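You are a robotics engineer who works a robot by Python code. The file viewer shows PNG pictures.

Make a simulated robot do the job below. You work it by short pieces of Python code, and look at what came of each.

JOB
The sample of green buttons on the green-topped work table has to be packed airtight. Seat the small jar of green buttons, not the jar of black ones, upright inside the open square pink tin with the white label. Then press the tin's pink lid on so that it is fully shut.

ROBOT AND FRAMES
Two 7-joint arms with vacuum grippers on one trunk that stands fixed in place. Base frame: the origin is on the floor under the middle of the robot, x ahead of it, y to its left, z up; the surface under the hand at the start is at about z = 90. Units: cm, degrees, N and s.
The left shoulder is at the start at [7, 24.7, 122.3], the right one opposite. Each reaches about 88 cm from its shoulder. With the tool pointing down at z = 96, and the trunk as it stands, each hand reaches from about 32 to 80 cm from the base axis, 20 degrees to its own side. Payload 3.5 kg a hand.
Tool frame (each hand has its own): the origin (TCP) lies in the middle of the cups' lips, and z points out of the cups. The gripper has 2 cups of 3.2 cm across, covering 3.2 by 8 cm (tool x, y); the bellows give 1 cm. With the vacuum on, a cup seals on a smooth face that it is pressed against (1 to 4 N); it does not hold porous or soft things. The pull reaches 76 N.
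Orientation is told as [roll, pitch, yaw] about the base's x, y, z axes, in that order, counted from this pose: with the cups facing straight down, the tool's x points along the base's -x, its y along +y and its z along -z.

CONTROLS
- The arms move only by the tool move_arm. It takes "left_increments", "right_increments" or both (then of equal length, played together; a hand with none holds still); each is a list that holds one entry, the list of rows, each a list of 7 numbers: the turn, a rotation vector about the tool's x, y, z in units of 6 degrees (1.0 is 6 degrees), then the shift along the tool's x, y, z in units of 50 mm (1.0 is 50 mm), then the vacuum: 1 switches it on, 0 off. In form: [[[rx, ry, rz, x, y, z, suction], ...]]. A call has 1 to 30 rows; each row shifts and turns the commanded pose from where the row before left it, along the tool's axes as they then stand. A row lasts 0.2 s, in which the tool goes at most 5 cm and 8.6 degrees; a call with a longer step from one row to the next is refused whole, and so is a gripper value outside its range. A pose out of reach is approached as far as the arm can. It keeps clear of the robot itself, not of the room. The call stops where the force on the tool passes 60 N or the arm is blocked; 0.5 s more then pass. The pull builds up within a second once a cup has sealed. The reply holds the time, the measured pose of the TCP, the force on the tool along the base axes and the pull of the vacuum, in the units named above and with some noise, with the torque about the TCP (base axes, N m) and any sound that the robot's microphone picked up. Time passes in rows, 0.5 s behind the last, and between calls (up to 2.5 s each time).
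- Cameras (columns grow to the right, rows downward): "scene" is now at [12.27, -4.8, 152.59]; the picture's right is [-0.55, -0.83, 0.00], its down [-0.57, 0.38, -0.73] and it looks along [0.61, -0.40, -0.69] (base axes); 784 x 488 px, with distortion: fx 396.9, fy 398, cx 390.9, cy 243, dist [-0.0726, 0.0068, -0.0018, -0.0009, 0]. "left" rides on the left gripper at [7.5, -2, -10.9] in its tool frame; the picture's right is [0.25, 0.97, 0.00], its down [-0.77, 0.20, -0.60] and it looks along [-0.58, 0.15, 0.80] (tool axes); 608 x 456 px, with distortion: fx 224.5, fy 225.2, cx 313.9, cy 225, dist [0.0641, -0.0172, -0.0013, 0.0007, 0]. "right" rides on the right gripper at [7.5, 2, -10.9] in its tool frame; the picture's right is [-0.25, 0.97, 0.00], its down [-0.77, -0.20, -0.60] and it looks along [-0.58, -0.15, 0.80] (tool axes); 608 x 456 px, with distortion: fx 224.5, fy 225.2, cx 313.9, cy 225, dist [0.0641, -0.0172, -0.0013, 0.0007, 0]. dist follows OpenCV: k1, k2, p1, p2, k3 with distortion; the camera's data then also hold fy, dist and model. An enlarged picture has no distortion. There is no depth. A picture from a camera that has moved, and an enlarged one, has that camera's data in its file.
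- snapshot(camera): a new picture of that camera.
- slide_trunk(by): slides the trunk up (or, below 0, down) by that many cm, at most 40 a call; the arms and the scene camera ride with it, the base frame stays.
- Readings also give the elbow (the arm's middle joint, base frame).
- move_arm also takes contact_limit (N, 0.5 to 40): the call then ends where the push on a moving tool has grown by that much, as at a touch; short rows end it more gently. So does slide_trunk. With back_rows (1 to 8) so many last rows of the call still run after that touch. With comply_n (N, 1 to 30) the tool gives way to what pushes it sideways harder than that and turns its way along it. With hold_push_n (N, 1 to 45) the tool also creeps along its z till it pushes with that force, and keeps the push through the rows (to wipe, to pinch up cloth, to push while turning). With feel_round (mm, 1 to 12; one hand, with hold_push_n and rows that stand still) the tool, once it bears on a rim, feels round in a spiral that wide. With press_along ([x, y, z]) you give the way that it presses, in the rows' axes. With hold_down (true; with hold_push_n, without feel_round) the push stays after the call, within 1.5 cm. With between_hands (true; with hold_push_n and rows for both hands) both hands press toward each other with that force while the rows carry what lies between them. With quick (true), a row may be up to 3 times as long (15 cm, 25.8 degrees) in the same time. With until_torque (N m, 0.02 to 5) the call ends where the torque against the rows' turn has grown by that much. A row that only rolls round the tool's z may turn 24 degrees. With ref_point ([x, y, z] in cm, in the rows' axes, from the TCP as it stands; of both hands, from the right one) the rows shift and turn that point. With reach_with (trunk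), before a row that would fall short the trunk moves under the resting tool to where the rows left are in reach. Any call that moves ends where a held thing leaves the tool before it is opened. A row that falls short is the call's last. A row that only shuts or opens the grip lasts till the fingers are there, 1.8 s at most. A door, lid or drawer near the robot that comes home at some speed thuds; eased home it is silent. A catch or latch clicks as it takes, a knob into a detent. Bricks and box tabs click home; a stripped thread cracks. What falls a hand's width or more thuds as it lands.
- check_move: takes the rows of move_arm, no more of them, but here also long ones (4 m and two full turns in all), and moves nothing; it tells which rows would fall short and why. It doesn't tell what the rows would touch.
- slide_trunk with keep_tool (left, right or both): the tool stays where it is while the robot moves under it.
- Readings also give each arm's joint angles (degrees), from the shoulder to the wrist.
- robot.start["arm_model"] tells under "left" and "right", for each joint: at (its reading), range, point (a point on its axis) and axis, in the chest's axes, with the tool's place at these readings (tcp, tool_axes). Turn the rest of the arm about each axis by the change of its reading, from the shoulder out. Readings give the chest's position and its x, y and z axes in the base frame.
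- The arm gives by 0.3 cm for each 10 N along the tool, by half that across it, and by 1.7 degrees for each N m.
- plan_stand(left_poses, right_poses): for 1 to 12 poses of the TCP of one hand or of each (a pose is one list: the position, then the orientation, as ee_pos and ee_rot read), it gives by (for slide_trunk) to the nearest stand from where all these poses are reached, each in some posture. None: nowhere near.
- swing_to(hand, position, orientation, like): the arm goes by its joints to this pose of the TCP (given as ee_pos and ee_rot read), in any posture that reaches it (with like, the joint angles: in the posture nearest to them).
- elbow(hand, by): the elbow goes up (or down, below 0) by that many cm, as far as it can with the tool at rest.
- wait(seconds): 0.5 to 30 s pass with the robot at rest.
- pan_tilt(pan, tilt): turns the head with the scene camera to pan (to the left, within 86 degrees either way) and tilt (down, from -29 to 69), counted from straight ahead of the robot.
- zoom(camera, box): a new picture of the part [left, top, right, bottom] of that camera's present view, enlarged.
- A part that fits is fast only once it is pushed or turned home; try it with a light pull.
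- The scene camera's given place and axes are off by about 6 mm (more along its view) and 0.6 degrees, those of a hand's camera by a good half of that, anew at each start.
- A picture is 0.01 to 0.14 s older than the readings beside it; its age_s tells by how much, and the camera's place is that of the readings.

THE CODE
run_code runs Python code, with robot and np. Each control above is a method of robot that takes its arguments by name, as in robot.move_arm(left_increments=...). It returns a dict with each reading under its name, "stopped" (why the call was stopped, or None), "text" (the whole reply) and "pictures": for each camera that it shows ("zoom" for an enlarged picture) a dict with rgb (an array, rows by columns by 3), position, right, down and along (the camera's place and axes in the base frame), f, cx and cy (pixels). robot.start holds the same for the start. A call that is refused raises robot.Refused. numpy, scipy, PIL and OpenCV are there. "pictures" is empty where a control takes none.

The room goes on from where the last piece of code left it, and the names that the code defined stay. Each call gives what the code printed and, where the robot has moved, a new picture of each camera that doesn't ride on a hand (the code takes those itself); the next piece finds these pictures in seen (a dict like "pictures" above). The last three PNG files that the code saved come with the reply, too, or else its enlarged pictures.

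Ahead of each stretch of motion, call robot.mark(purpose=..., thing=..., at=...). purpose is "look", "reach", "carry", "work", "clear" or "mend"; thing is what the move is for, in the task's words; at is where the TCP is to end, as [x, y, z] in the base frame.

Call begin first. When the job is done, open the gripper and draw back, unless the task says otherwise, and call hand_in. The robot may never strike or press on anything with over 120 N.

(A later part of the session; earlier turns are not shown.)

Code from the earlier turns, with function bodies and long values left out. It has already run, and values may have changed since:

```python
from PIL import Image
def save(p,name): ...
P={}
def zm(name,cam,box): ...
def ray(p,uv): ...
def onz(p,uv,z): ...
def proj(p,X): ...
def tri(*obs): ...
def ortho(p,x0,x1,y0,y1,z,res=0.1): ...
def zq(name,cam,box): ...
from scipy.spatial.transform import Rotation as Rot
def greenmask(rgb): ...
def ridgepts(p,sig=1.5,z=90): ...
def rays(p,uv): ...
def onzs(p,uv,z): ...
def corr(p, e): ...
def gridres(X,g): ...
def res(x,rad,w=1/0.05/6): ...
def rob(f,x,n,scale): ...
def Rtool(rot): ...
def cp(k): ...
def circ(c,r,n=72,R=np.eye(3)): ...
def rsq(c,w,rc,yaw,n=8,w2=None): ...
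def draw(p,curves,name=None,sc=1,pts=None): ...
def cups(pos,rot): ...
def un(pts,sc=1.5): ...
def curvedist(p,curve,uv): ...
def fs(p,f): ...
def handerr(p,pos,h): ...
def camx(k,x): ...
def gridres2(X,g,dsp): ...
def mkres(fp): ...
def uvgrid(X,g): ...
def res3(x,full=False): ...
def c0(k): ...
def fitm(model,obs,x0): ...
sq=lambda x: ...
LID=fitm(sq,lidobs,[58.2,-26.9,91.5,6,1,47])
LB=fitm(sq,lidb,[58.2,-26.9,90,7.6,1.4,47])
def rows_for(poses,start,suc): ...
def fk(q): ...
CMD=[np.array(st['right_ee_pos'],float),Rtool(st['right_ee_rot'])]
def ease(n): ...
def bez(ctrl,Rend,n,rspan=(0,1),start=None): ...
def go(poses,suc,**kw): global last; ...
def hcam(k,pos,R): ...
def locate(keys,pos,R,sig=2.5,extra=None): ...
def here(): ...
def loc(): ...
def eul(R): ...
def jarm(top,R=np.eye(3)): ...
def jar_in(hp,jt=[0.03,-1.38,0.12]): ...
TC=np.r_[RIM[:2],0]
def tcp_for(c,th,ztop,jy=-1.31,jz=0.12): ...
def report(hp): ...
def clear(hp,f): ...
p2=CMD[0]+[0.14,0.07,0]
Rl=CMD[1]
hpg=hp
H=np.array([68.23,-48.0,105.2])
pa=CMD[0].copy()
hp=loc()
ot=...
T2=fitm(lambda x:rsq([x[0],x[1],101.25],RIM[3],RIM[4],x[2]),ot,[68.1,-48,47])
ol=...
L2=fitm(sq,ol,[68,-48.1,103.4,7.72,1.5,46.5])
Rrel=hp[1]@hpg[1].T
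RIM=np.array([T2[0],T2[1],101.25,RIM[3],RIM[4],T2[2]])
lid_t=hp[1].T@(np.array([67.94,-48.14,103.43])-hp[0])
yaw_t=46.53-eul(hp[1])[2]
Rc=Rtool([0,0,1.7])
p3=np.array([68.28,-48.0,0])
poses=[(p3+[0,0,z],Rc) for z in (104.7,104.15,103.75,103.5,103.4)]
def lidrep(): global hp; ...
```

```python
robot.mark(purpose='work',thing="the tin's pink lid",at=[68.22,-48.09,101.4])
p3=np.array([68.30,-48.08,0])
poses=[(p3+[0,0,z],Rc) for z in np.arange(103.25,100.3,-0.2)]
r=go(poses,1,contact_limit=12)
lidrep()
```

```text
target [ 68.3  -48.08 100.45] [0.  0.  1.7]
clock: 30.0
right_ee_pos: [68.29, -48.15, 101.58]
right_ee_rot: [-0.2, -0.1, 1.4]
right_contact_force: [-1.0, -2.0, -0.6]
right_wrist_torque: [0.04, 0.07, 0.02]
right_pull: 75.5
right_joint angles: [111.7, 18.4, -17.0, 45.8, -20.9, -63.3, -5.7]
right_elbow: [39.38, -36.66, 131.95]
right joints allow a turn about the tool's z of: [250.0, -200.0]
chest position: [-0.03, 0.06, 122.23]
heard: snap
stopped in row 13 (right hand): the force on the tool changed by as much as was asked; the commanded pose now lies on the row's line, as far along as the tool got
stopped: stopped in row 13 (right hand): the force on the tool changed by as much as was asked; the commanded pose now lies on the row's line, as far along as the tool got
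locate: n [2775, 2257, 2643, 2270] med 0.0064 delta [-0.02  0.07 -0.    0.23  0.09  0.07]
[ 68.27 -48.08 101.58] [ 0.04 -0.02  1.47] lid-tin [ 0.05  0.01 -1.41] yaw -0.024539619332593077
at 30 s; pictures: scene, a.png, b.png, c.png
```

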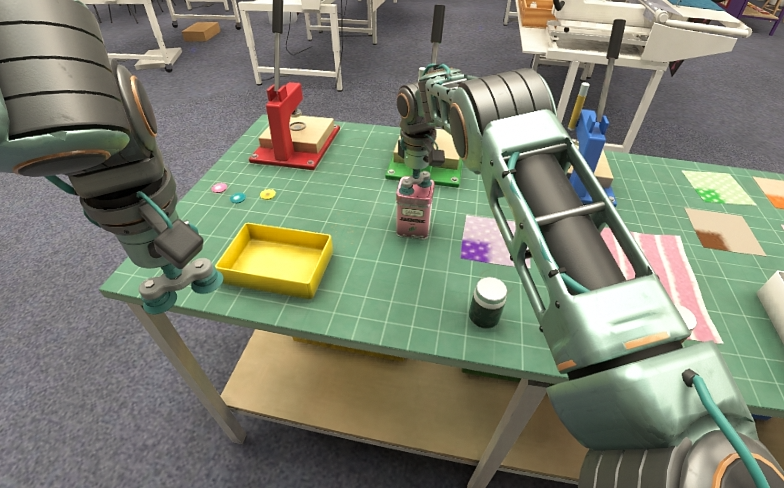

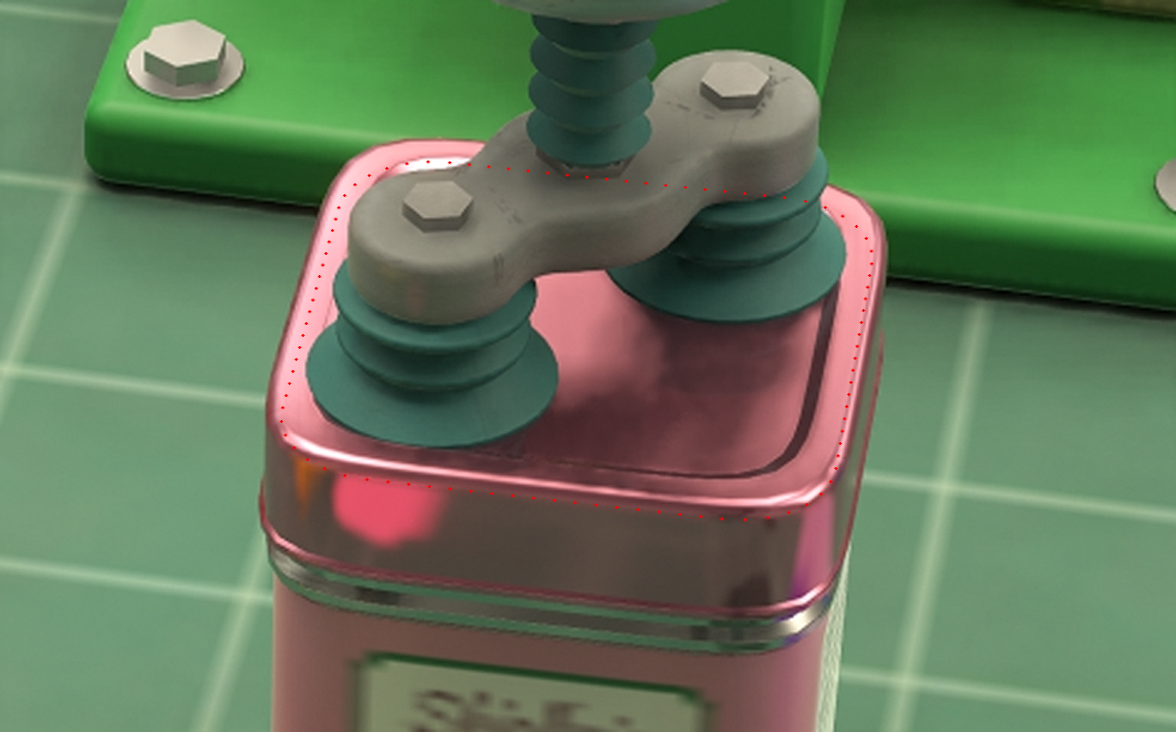

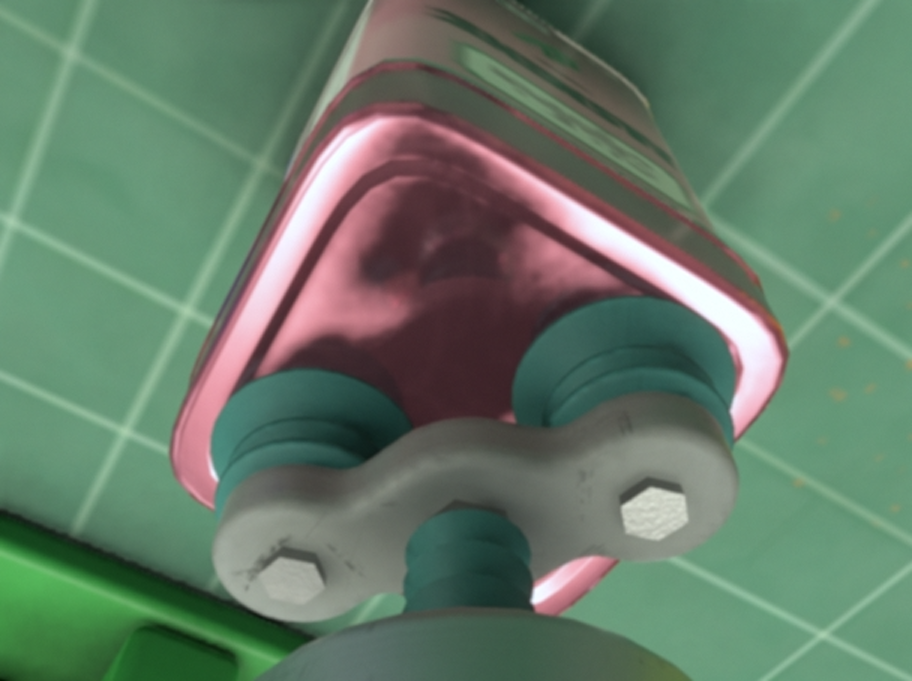

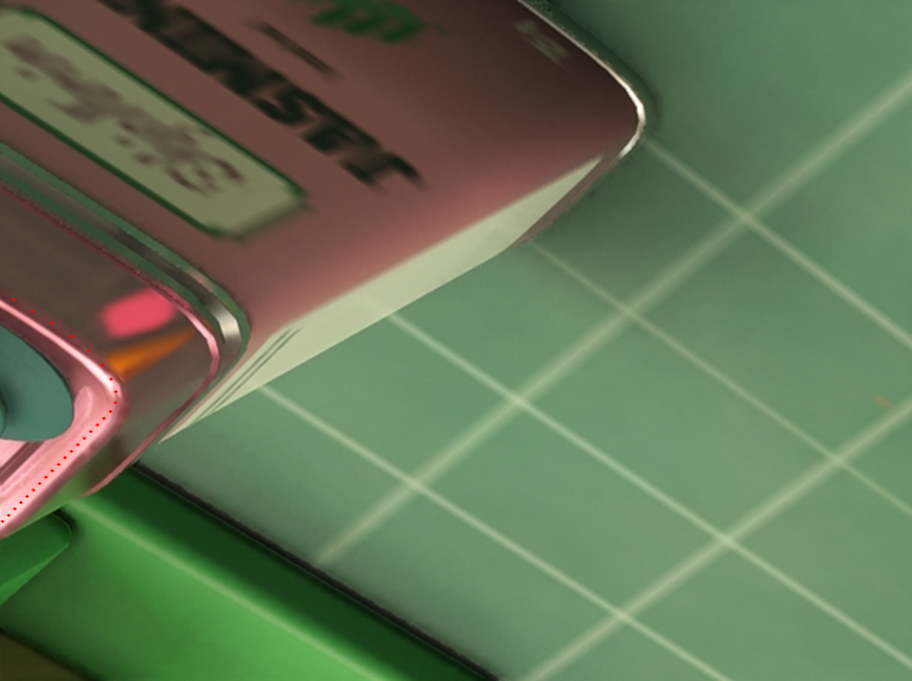

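```python
P['s_snap']=P['s_h']
CMD[0]=p3+[0,0,101.58];CMD[1]=Rc
r=go([(CMD[0].copy(),Rc)]*6,1,hold_push_n=30)
lidrep()
Image.fromarray(np.dstack([P['s_snap']['rgb'][...,0],P['s_h']['rgb'][...,0],P['s_h']['rgb'][...,0]])).resize((1176,732)).save('b.png')
```

```text
target [ 68.3  -48.08 101.58] [0.  0.  1.7]
clock: 31.6
right_ee_pos: [68.42, -48.02, 101.21]
right_ee_rot: [-0.2, -0.4, 1.5]
right_contact_force: [1.4, -4.4, 24.5]
right_mean force: [1.58, -4.26, 20.32]
right_wrist_torque: [0.09, 0.19, 0.03]
right_pull: 75.7
right_joint angles: [110.7, 18.6, -16.5, 44.8, -20.7, -63.2, -5.9]
right_elbow: [39.36, -36.63, 131.42]
right joints allow a turn about the tool's z of: [250.0, -200.0]
chest position: [-0.3, 0.28, 122.31]
stopped: None
locate: n [2686, 2221, 2620, 2244] med 0.006500000000000001 delta [-0.16 -0.04  0.06  0.16  0.04  0.01]
[ 68.26 -48.06 101.27] [-0.04 -0.36  1.51] lid-tin [ 0.05  0.03 -1.71] yaw 0.01316620869084062
at 32 s; pictures: scene, a.png, c.png, b.png
```

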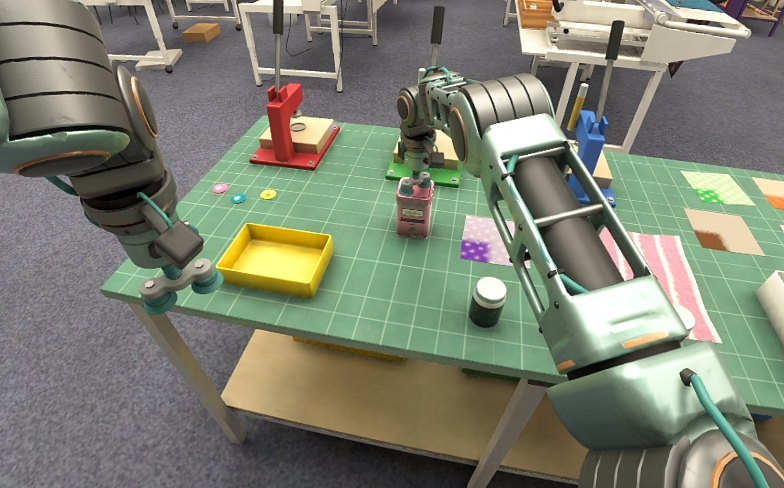

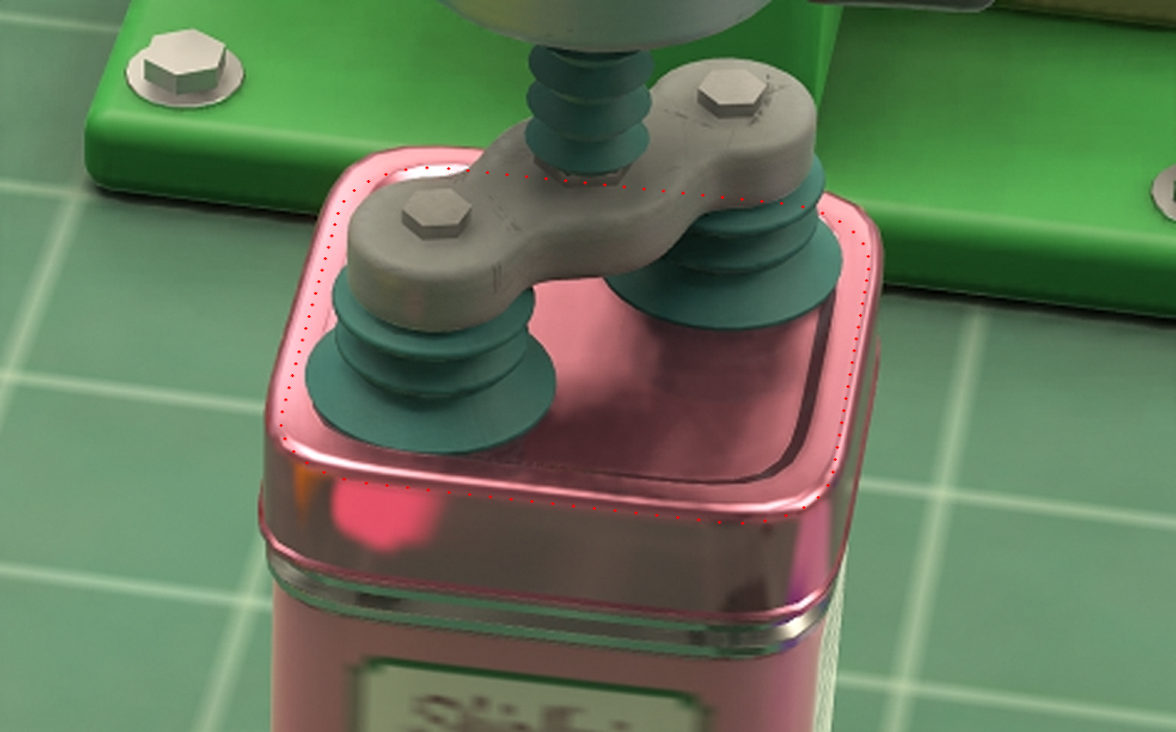

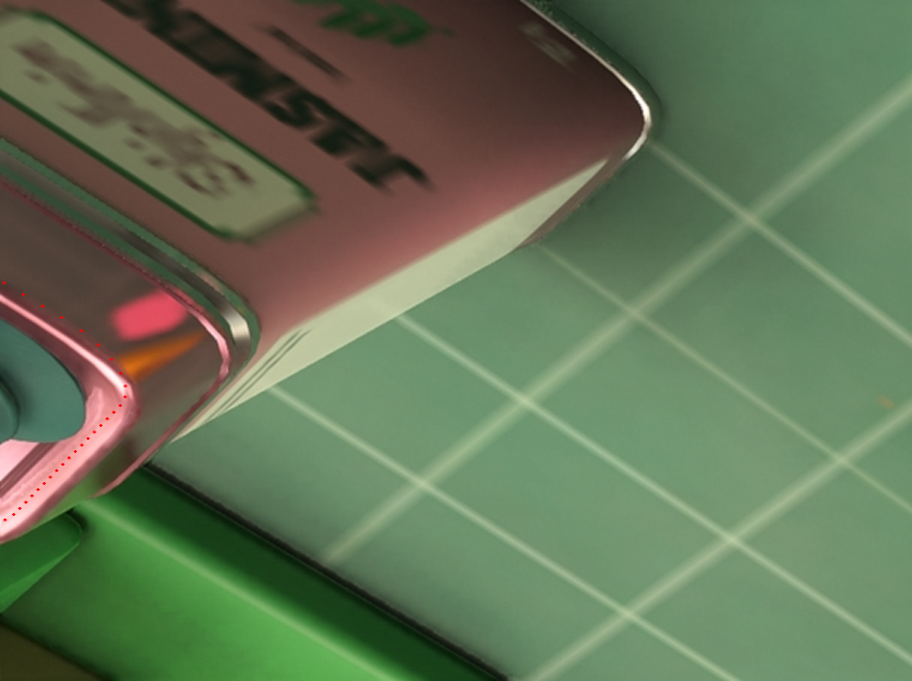

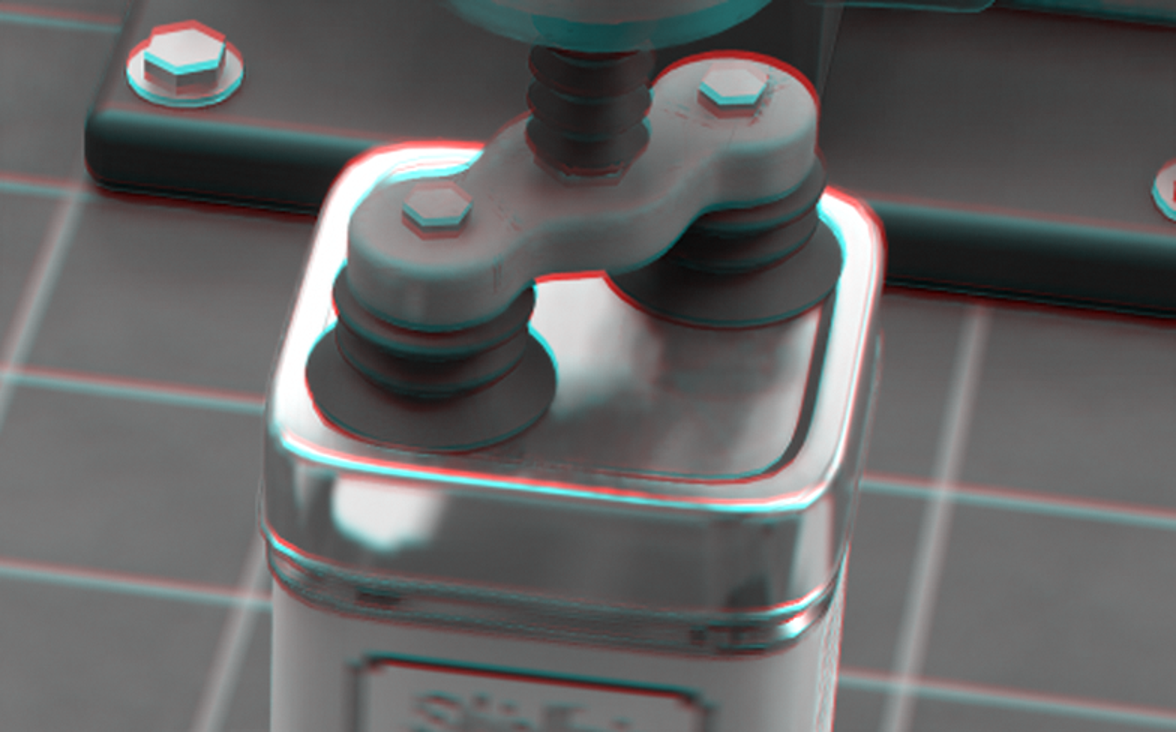

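```python
robot.mark(purpose='work',thing="the tin's pink lid",at=[68.25,-48.08,101.95])
pa=CMD[0].copy()
r=go([(pa+[0,0,z],Rc) for z in (0.35,0.7,1.0,1.15,1.15,1.15)],1)
lidrep()
zq('s_t3','scene',[365,170,465,245]);draw(cp('s_t3'),[rsq([RIM[0],RIM[1],90.2],7.4,1.3,RIM[5])],'b.png',1.5);
```

```text
target [ 68.3  -48.08 102.73] [0.  0.  1.7]
clock: 32.9
right_ee_pos: [68.33, -48.12, 101.09]
right_ee_rot: [0.0, -0.3, 1.6]
right_contact_force: [-0.5, -2.6, 6.1]
right_mean force: [-0.63, -1.9, 5.68]
right_wrist_torque: [0.03, 0.07, 0.0]
right_pull: 75.9
right_joint angles: [111.2, 18.4, -16.9, 45.9, -20.7, -62.7, -5.9]
right_elbow: [39.43, -36.77, 131.87]
right joints allow a turn about the tool's z of: [250.0, -200.0]
chest position: [-0.02, 0.1, 122.3]
stopped: None
locate: n [2663, 2247, 2619, 2275] med 0.0063 delta [-0.07  0.05  0.04 -0.02  0.11 -0.11]
[ 68.26 -48.07 101.13] [-0.01 -0.19  1.49] lid-tin [ 0.05  0.02 -1.85] yaw -0.0045743396874016184
at 33 s; pictures: scene, a.png, c.png, b.png
```

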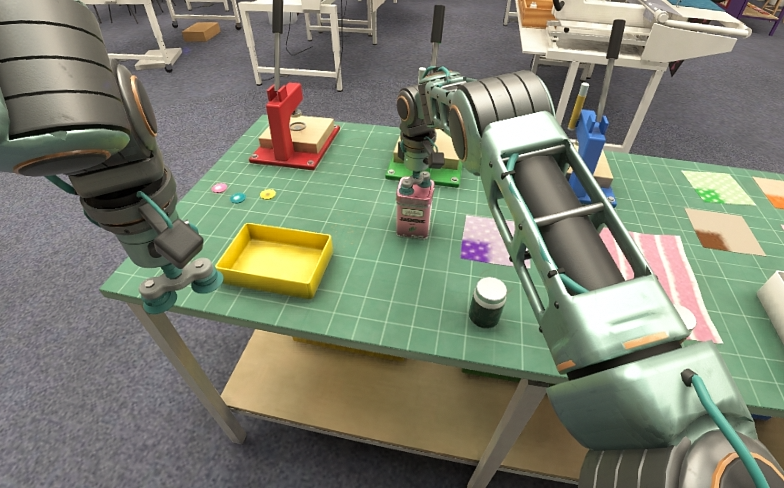

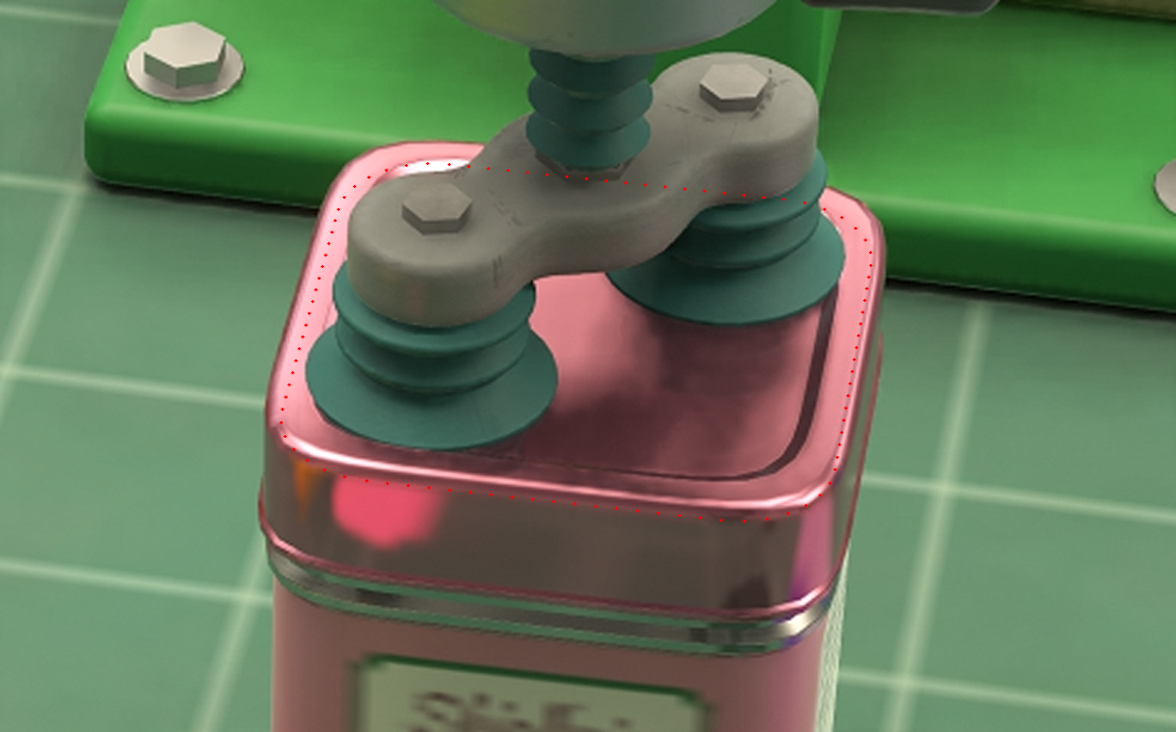

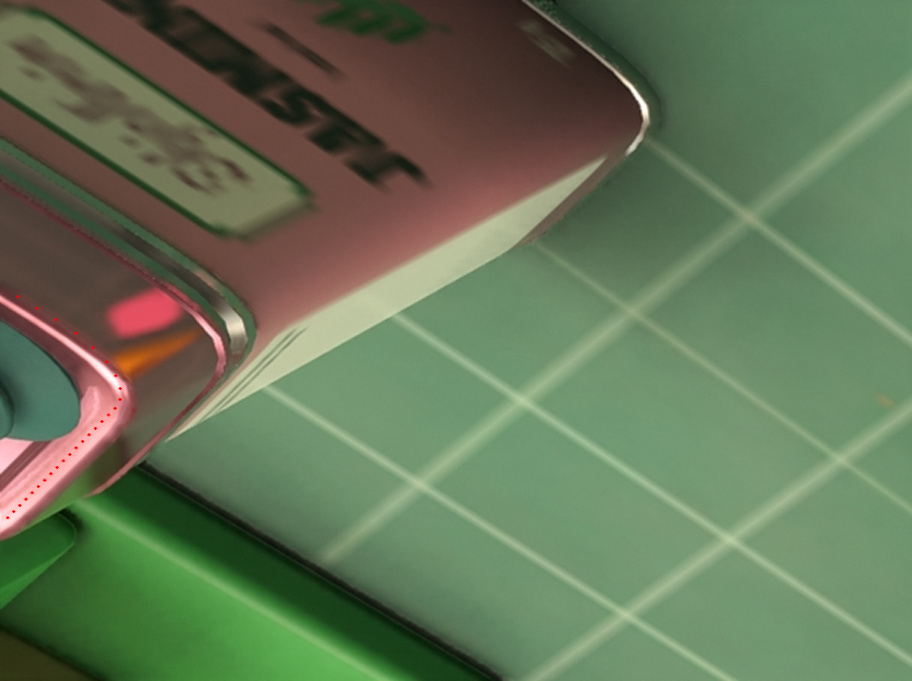

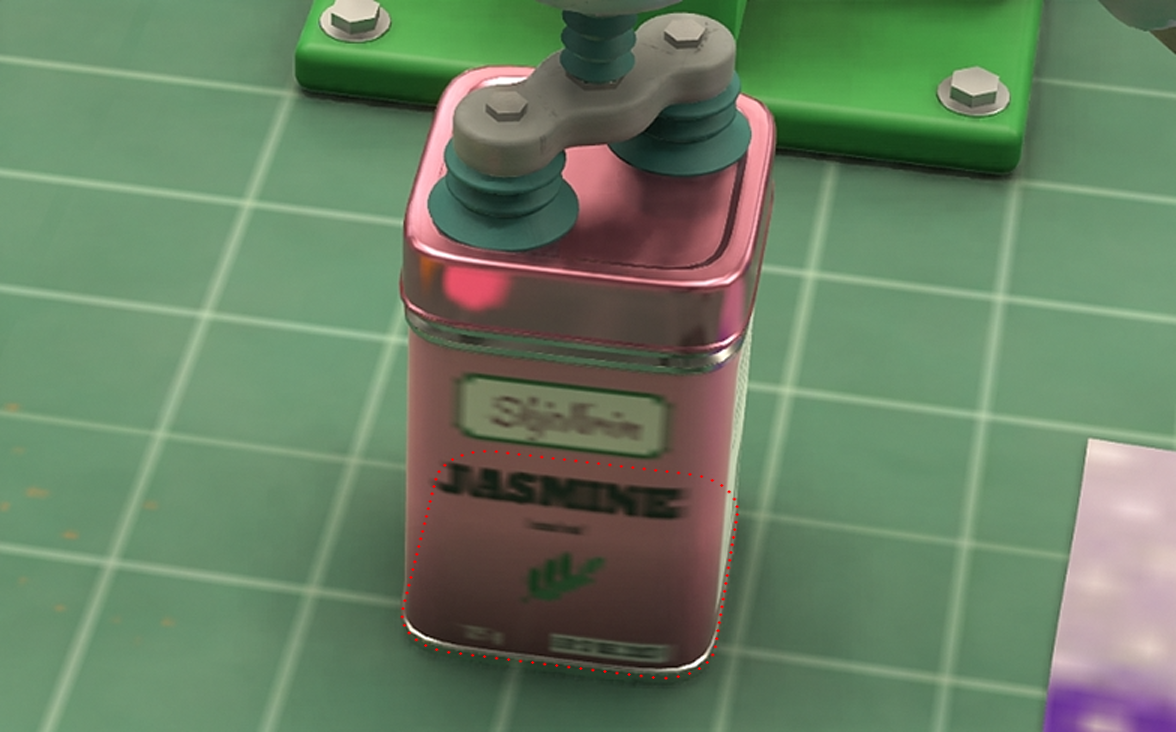

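```python
CMD[0]=p3+[0,0,100.88];pa=CMD[0].copy()
r=go([(pa+[0,0,z],Rc) for z in (0.4,0.75,1.0,1.15,1.15,1.15)],1)
lidrep()
zq('s_t4','scene',[365,170,465,245]);draw(cp('s_t4'),[rsq([RIM[0],RIM[1],90.2],7.4,1.3,RIM[5])],'b.png',1.5);
```

```text
target [ 68.3  -48.08 102.03] [0.  0.  1.7]
clock: 34.2
right_ee_pos: [68.39, -48.24, 101.78]
right_ee_rot: [-0.1, -0.3, 1.4]
right_contact_force: [-0.5, -1.1, -5.3]
right_mean force: [-1.14, -1.19, -6.3]
right_wrist_torque: [-0.01, -0.07, 0.01]
right_pull: 75.5
right_joint angles: [112.2, 18.3, -17.2, 46.4, -20.8, -63.1, -5.9]
right_elbow: [39.38, -36.77, 132.31]
right joints allow a turn about the tool's z of: [250.0, -200.0]
chest position: [-0.1, -0.07, 122.21]
stopped: None
locate: n [2729, 2203, 2572, 2251] med 0.006500000000000001 delta [-0.12  0.05 -0.04  0.09  0.17  0.06]
[ 68.27 -48.19 101.74] [-0.   -0.13  1.46] lid-tin [ 0.05 -0.09 -1.25] yaw -0.03797185453062468
at 34 s; pictures: scene, a.png, c.png, b.png
```

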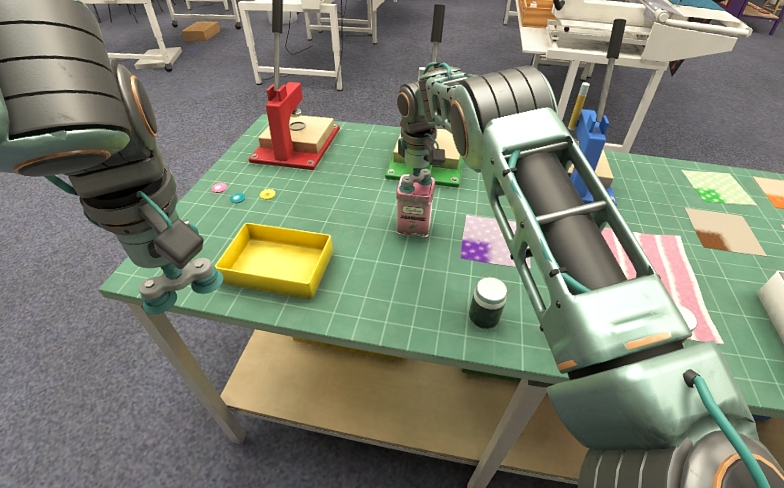

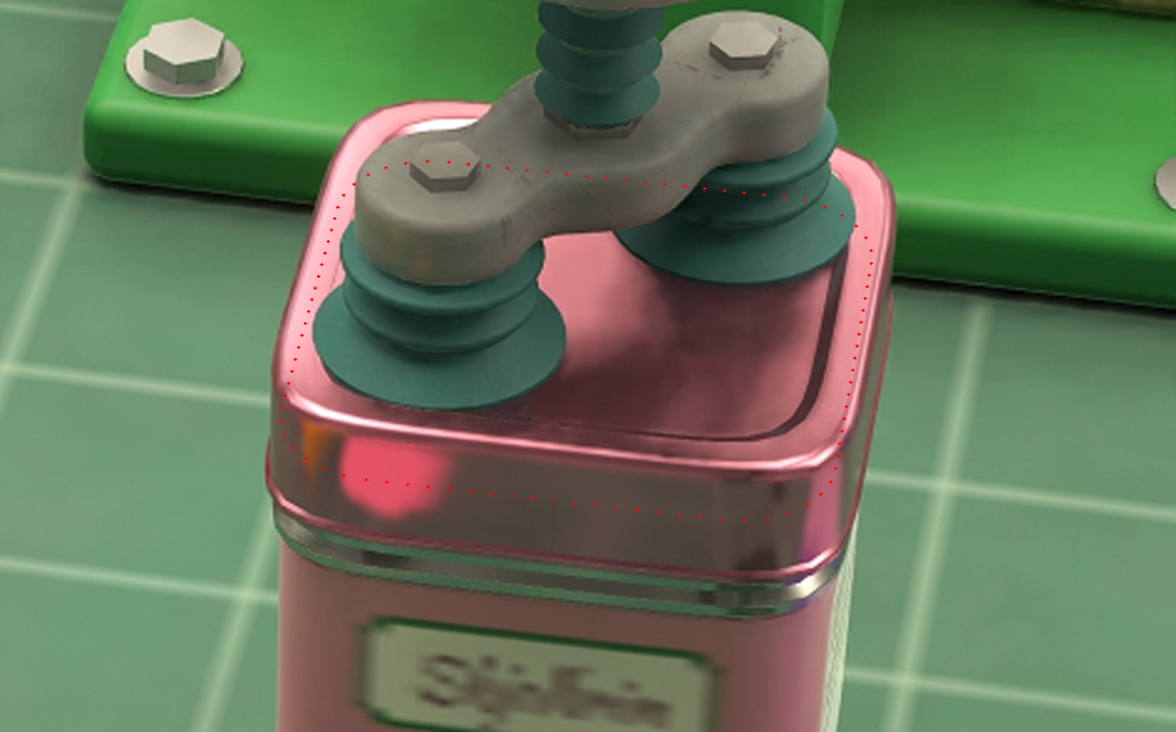

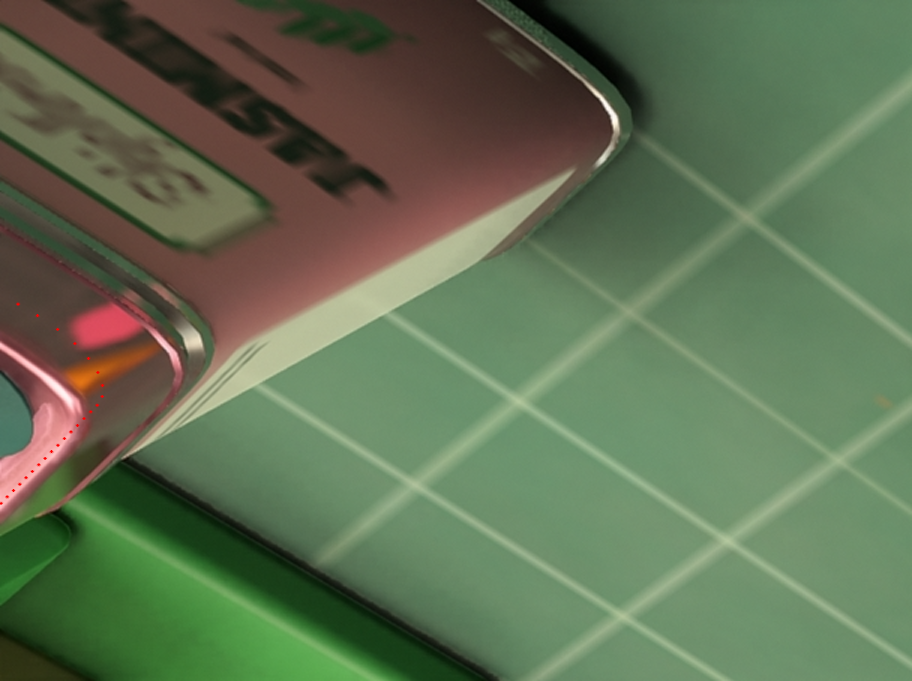

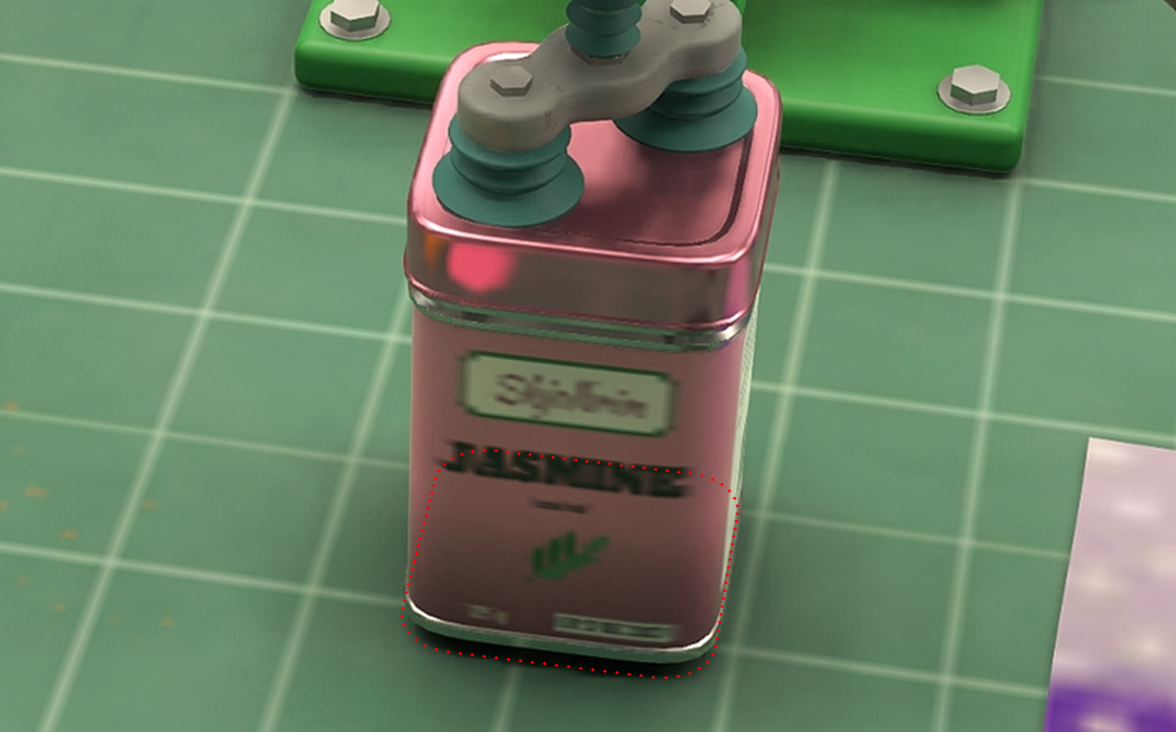

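```python
pa=CMD[0].copy()
robot.mark(purpose='carry',thing='shut pink tin',at=[68.28,-48.12,101.1])
r=go([(pa+[0,0,-z],Rc) for z in (0.3,0.6,0.85,1.05,1.15,1.15,1.15,1.15)],[1,1,1,1,1,1,0,0])
if r['right_pull']<2 and not r['stopped']:
    pa=CMD[0].copy()
    robot.mark(purpose='clear',thing='shut pink tin',at=[60.0,-49.0,118.0])
    r=go(bez([pa+[0,0,10],[60,-49,118]],Rc,8),0)
    zq('s_f','scene',[365,170,465,245]);draw(cp('s_f'),[],'a.png',1.5)
    zq('l_f','left',[0,140,100,240]);draw(cp('l_f'),[],'b.png',1.2)
    save(robot.snapshot(camera='right')['pictures']['right'],'c.png')
```

```text
target [ 68.3  -48.08 100.88] [0.  0.  1.7]
clock: 36.1
right_ee_pos: [68.28, -48.11, 101.13]
right_ee_rot: [0.2, 0.0, 1.6]
right_contact_force: [0.6, -1.6, 2.8]
right_mean force: [0.23, -1.53, 3.71]
right_wrist_torque: [0.03, 0.05, -0.01]
right_pull: 0.0
right_joint angles: [111.0, 18.5, -16.6, 45.4, -20.6, -63.3, -6.0]
right_elbow: [39.35, -36.76, 131.7]
right joints allow a turn about the tool's z of: [250.0, -200.0]
chest position: [-0.06, -0.03, 122.23]
stopped: None
target [ 60. -49. 118.] [0.  0.  1.7]
clock: 38.2
right_ee_pos: [59.95, -49.05, 118.01]
right_ee_rot: [0.2, 0.0, 1.6]
right_contact_force: [0.3, 0.3, 0.7]
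right_wrist_torque: [-0.02, -0.06, 0.0]
right_pull: 0.1
right_joint angles: [138.6, 13.9, -28.5, 68.4, -24.2, -67.3, -9.2]
right_elbow: [31.81, -34.76, 146.31]
right joints allow a turn about the tool's z of: [260.0, -210.0]
chest position: [-0.08, 0.03, 122.24]
stopped: None
at 38 s; pictures: scene, a.png, b.png, c.png
```

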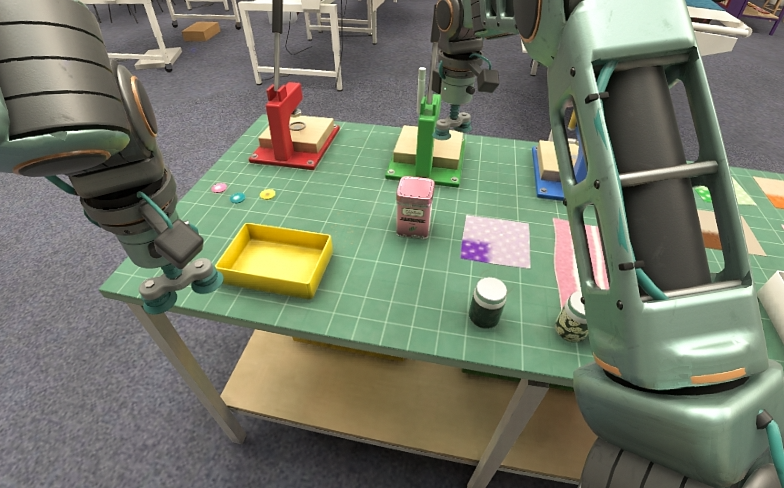

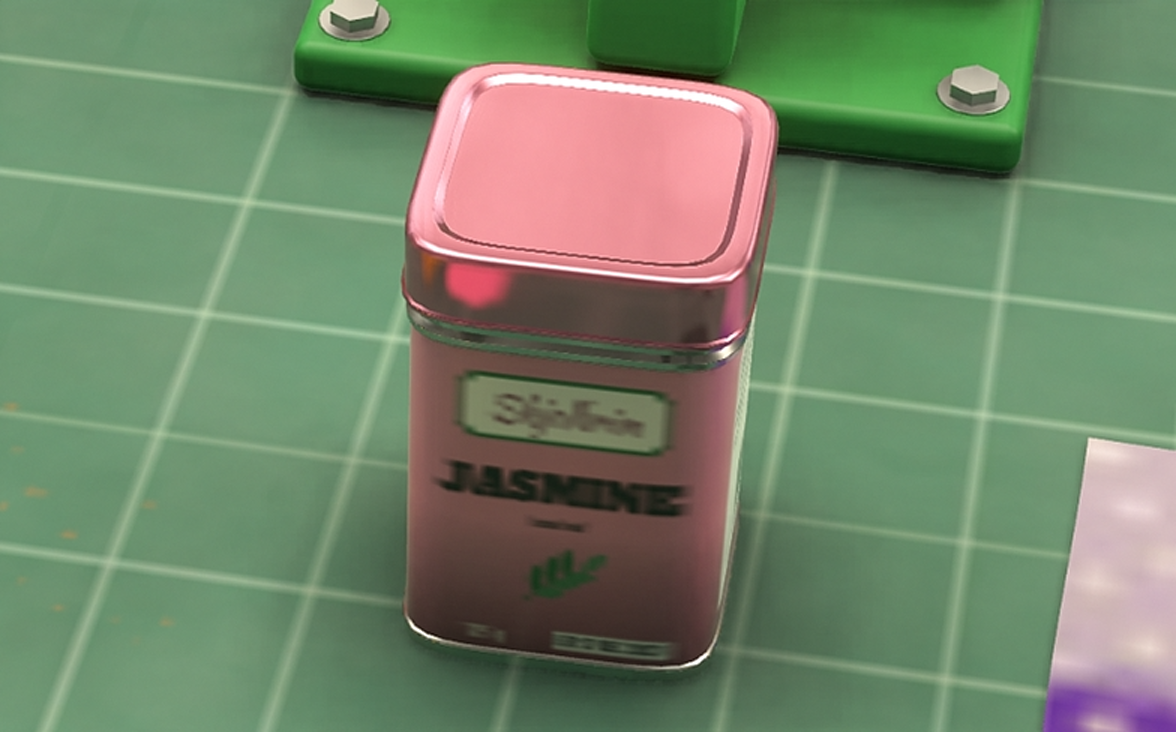

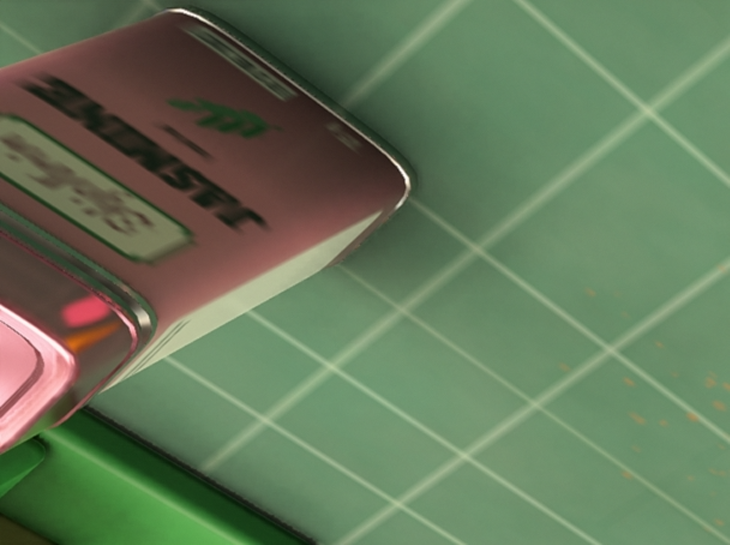

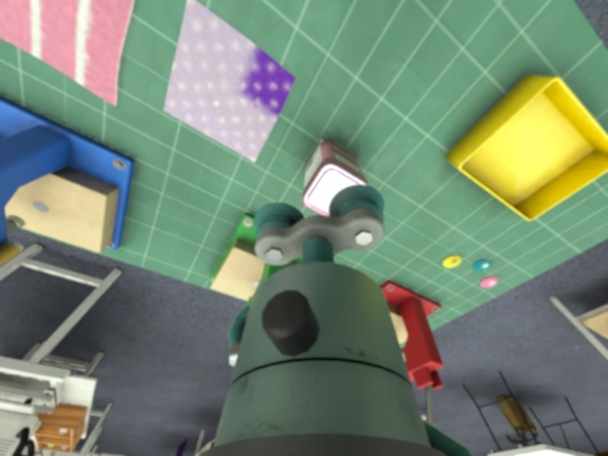

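```python
of=[(cp('s_f'),un([(510,85),(600,92),(695,100),(728,111),(742,133),(735,180),(727,228),(711,254),(675,264),(590,257),(500,248),(460,235),(444,208),(455,160),(472,108),(485,92)])),
(cp('l_f'),un([(10,332),(33,351),(37,375),(18,402)],1.2))]
def tl(x):
    return rsq([0,0,0],LID[3],LID[4],x[3])@Rot.from_euler('xy',x[4:],degrees=True).as_matrix().T+x[:3]
print('lid panel x,y,z,yaw,roll,pitch',fitm(tl,of,[68.15,-48.1,101.4,46.5,0.1,0.1]),'rim z',RIM[2])
a=P['s0']['rgb'][...,1];b_=seen['scene']['rgb'][...,1]
Image.fromarray(np.dstack([a,b_,b_])).resize((1176,732)).save('a.png')
```

```text
rms 2.3 max 6.72
lid panel x,y,z,yaw,roll,pitch [ 69.   -48.78 100.72  45.76  -0.31  -0.47] rim z 101.25
at 38 s; pictures: a.png
```

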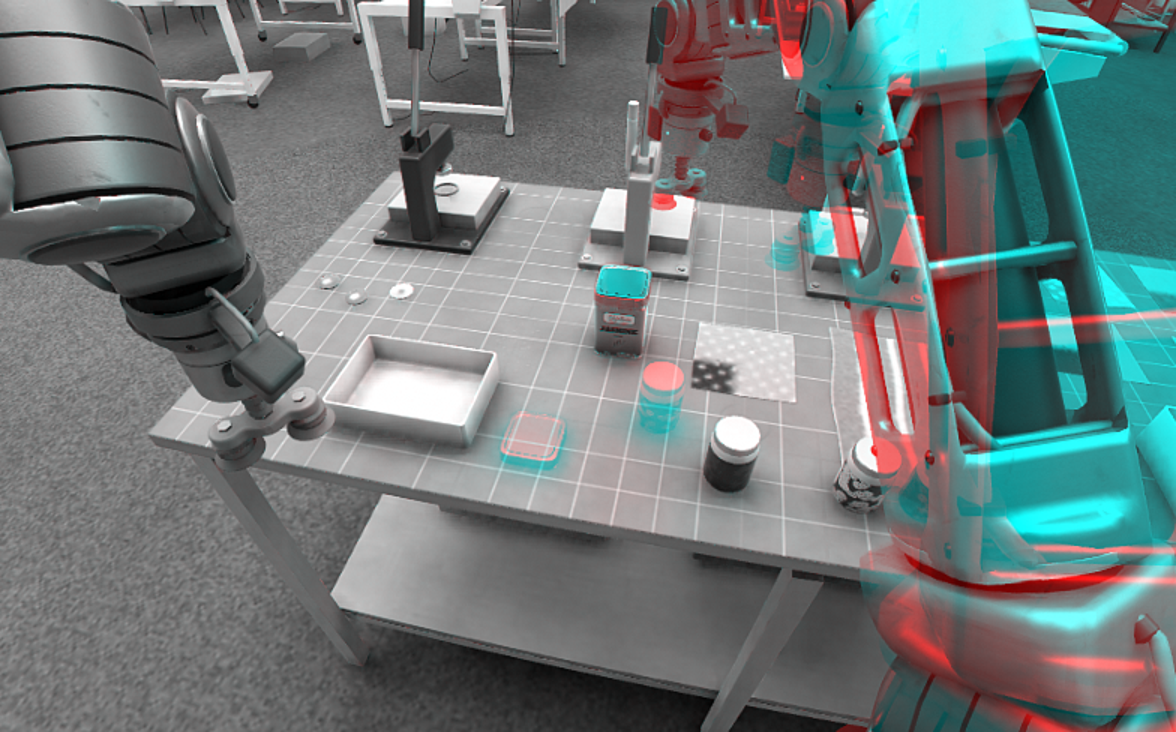

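```python
hp=loc();zq('r_f','right',[280,135,390,220])
ff=fitm(lambda x:tl(np.r_[68.17,-48.12,x]),of,[101.4,46.5,0.1,0.1]);print(ff)
m=tl(np.r_[68.17,-48.12,ff])
draw(hcam('r_f',*hp),[m],'a.png',1.5);
```

```text
locate: n [2298, 3047, 1132, 1280] med 0.0098 delta [ 0.   -0.07  0.    0.    0.1  -0.09]
  rms 5.04 max 17.57
[101.45  45.4   -1.21   0.57]
at 38 s; pictures: a.png
```

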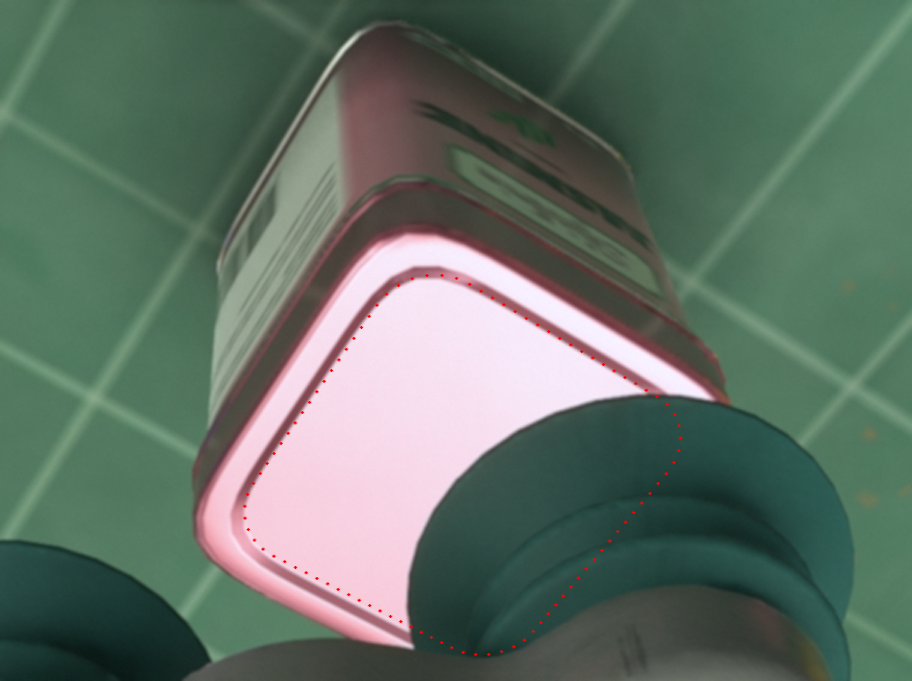

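Request:
hand_in()

```text
Handed in.
```

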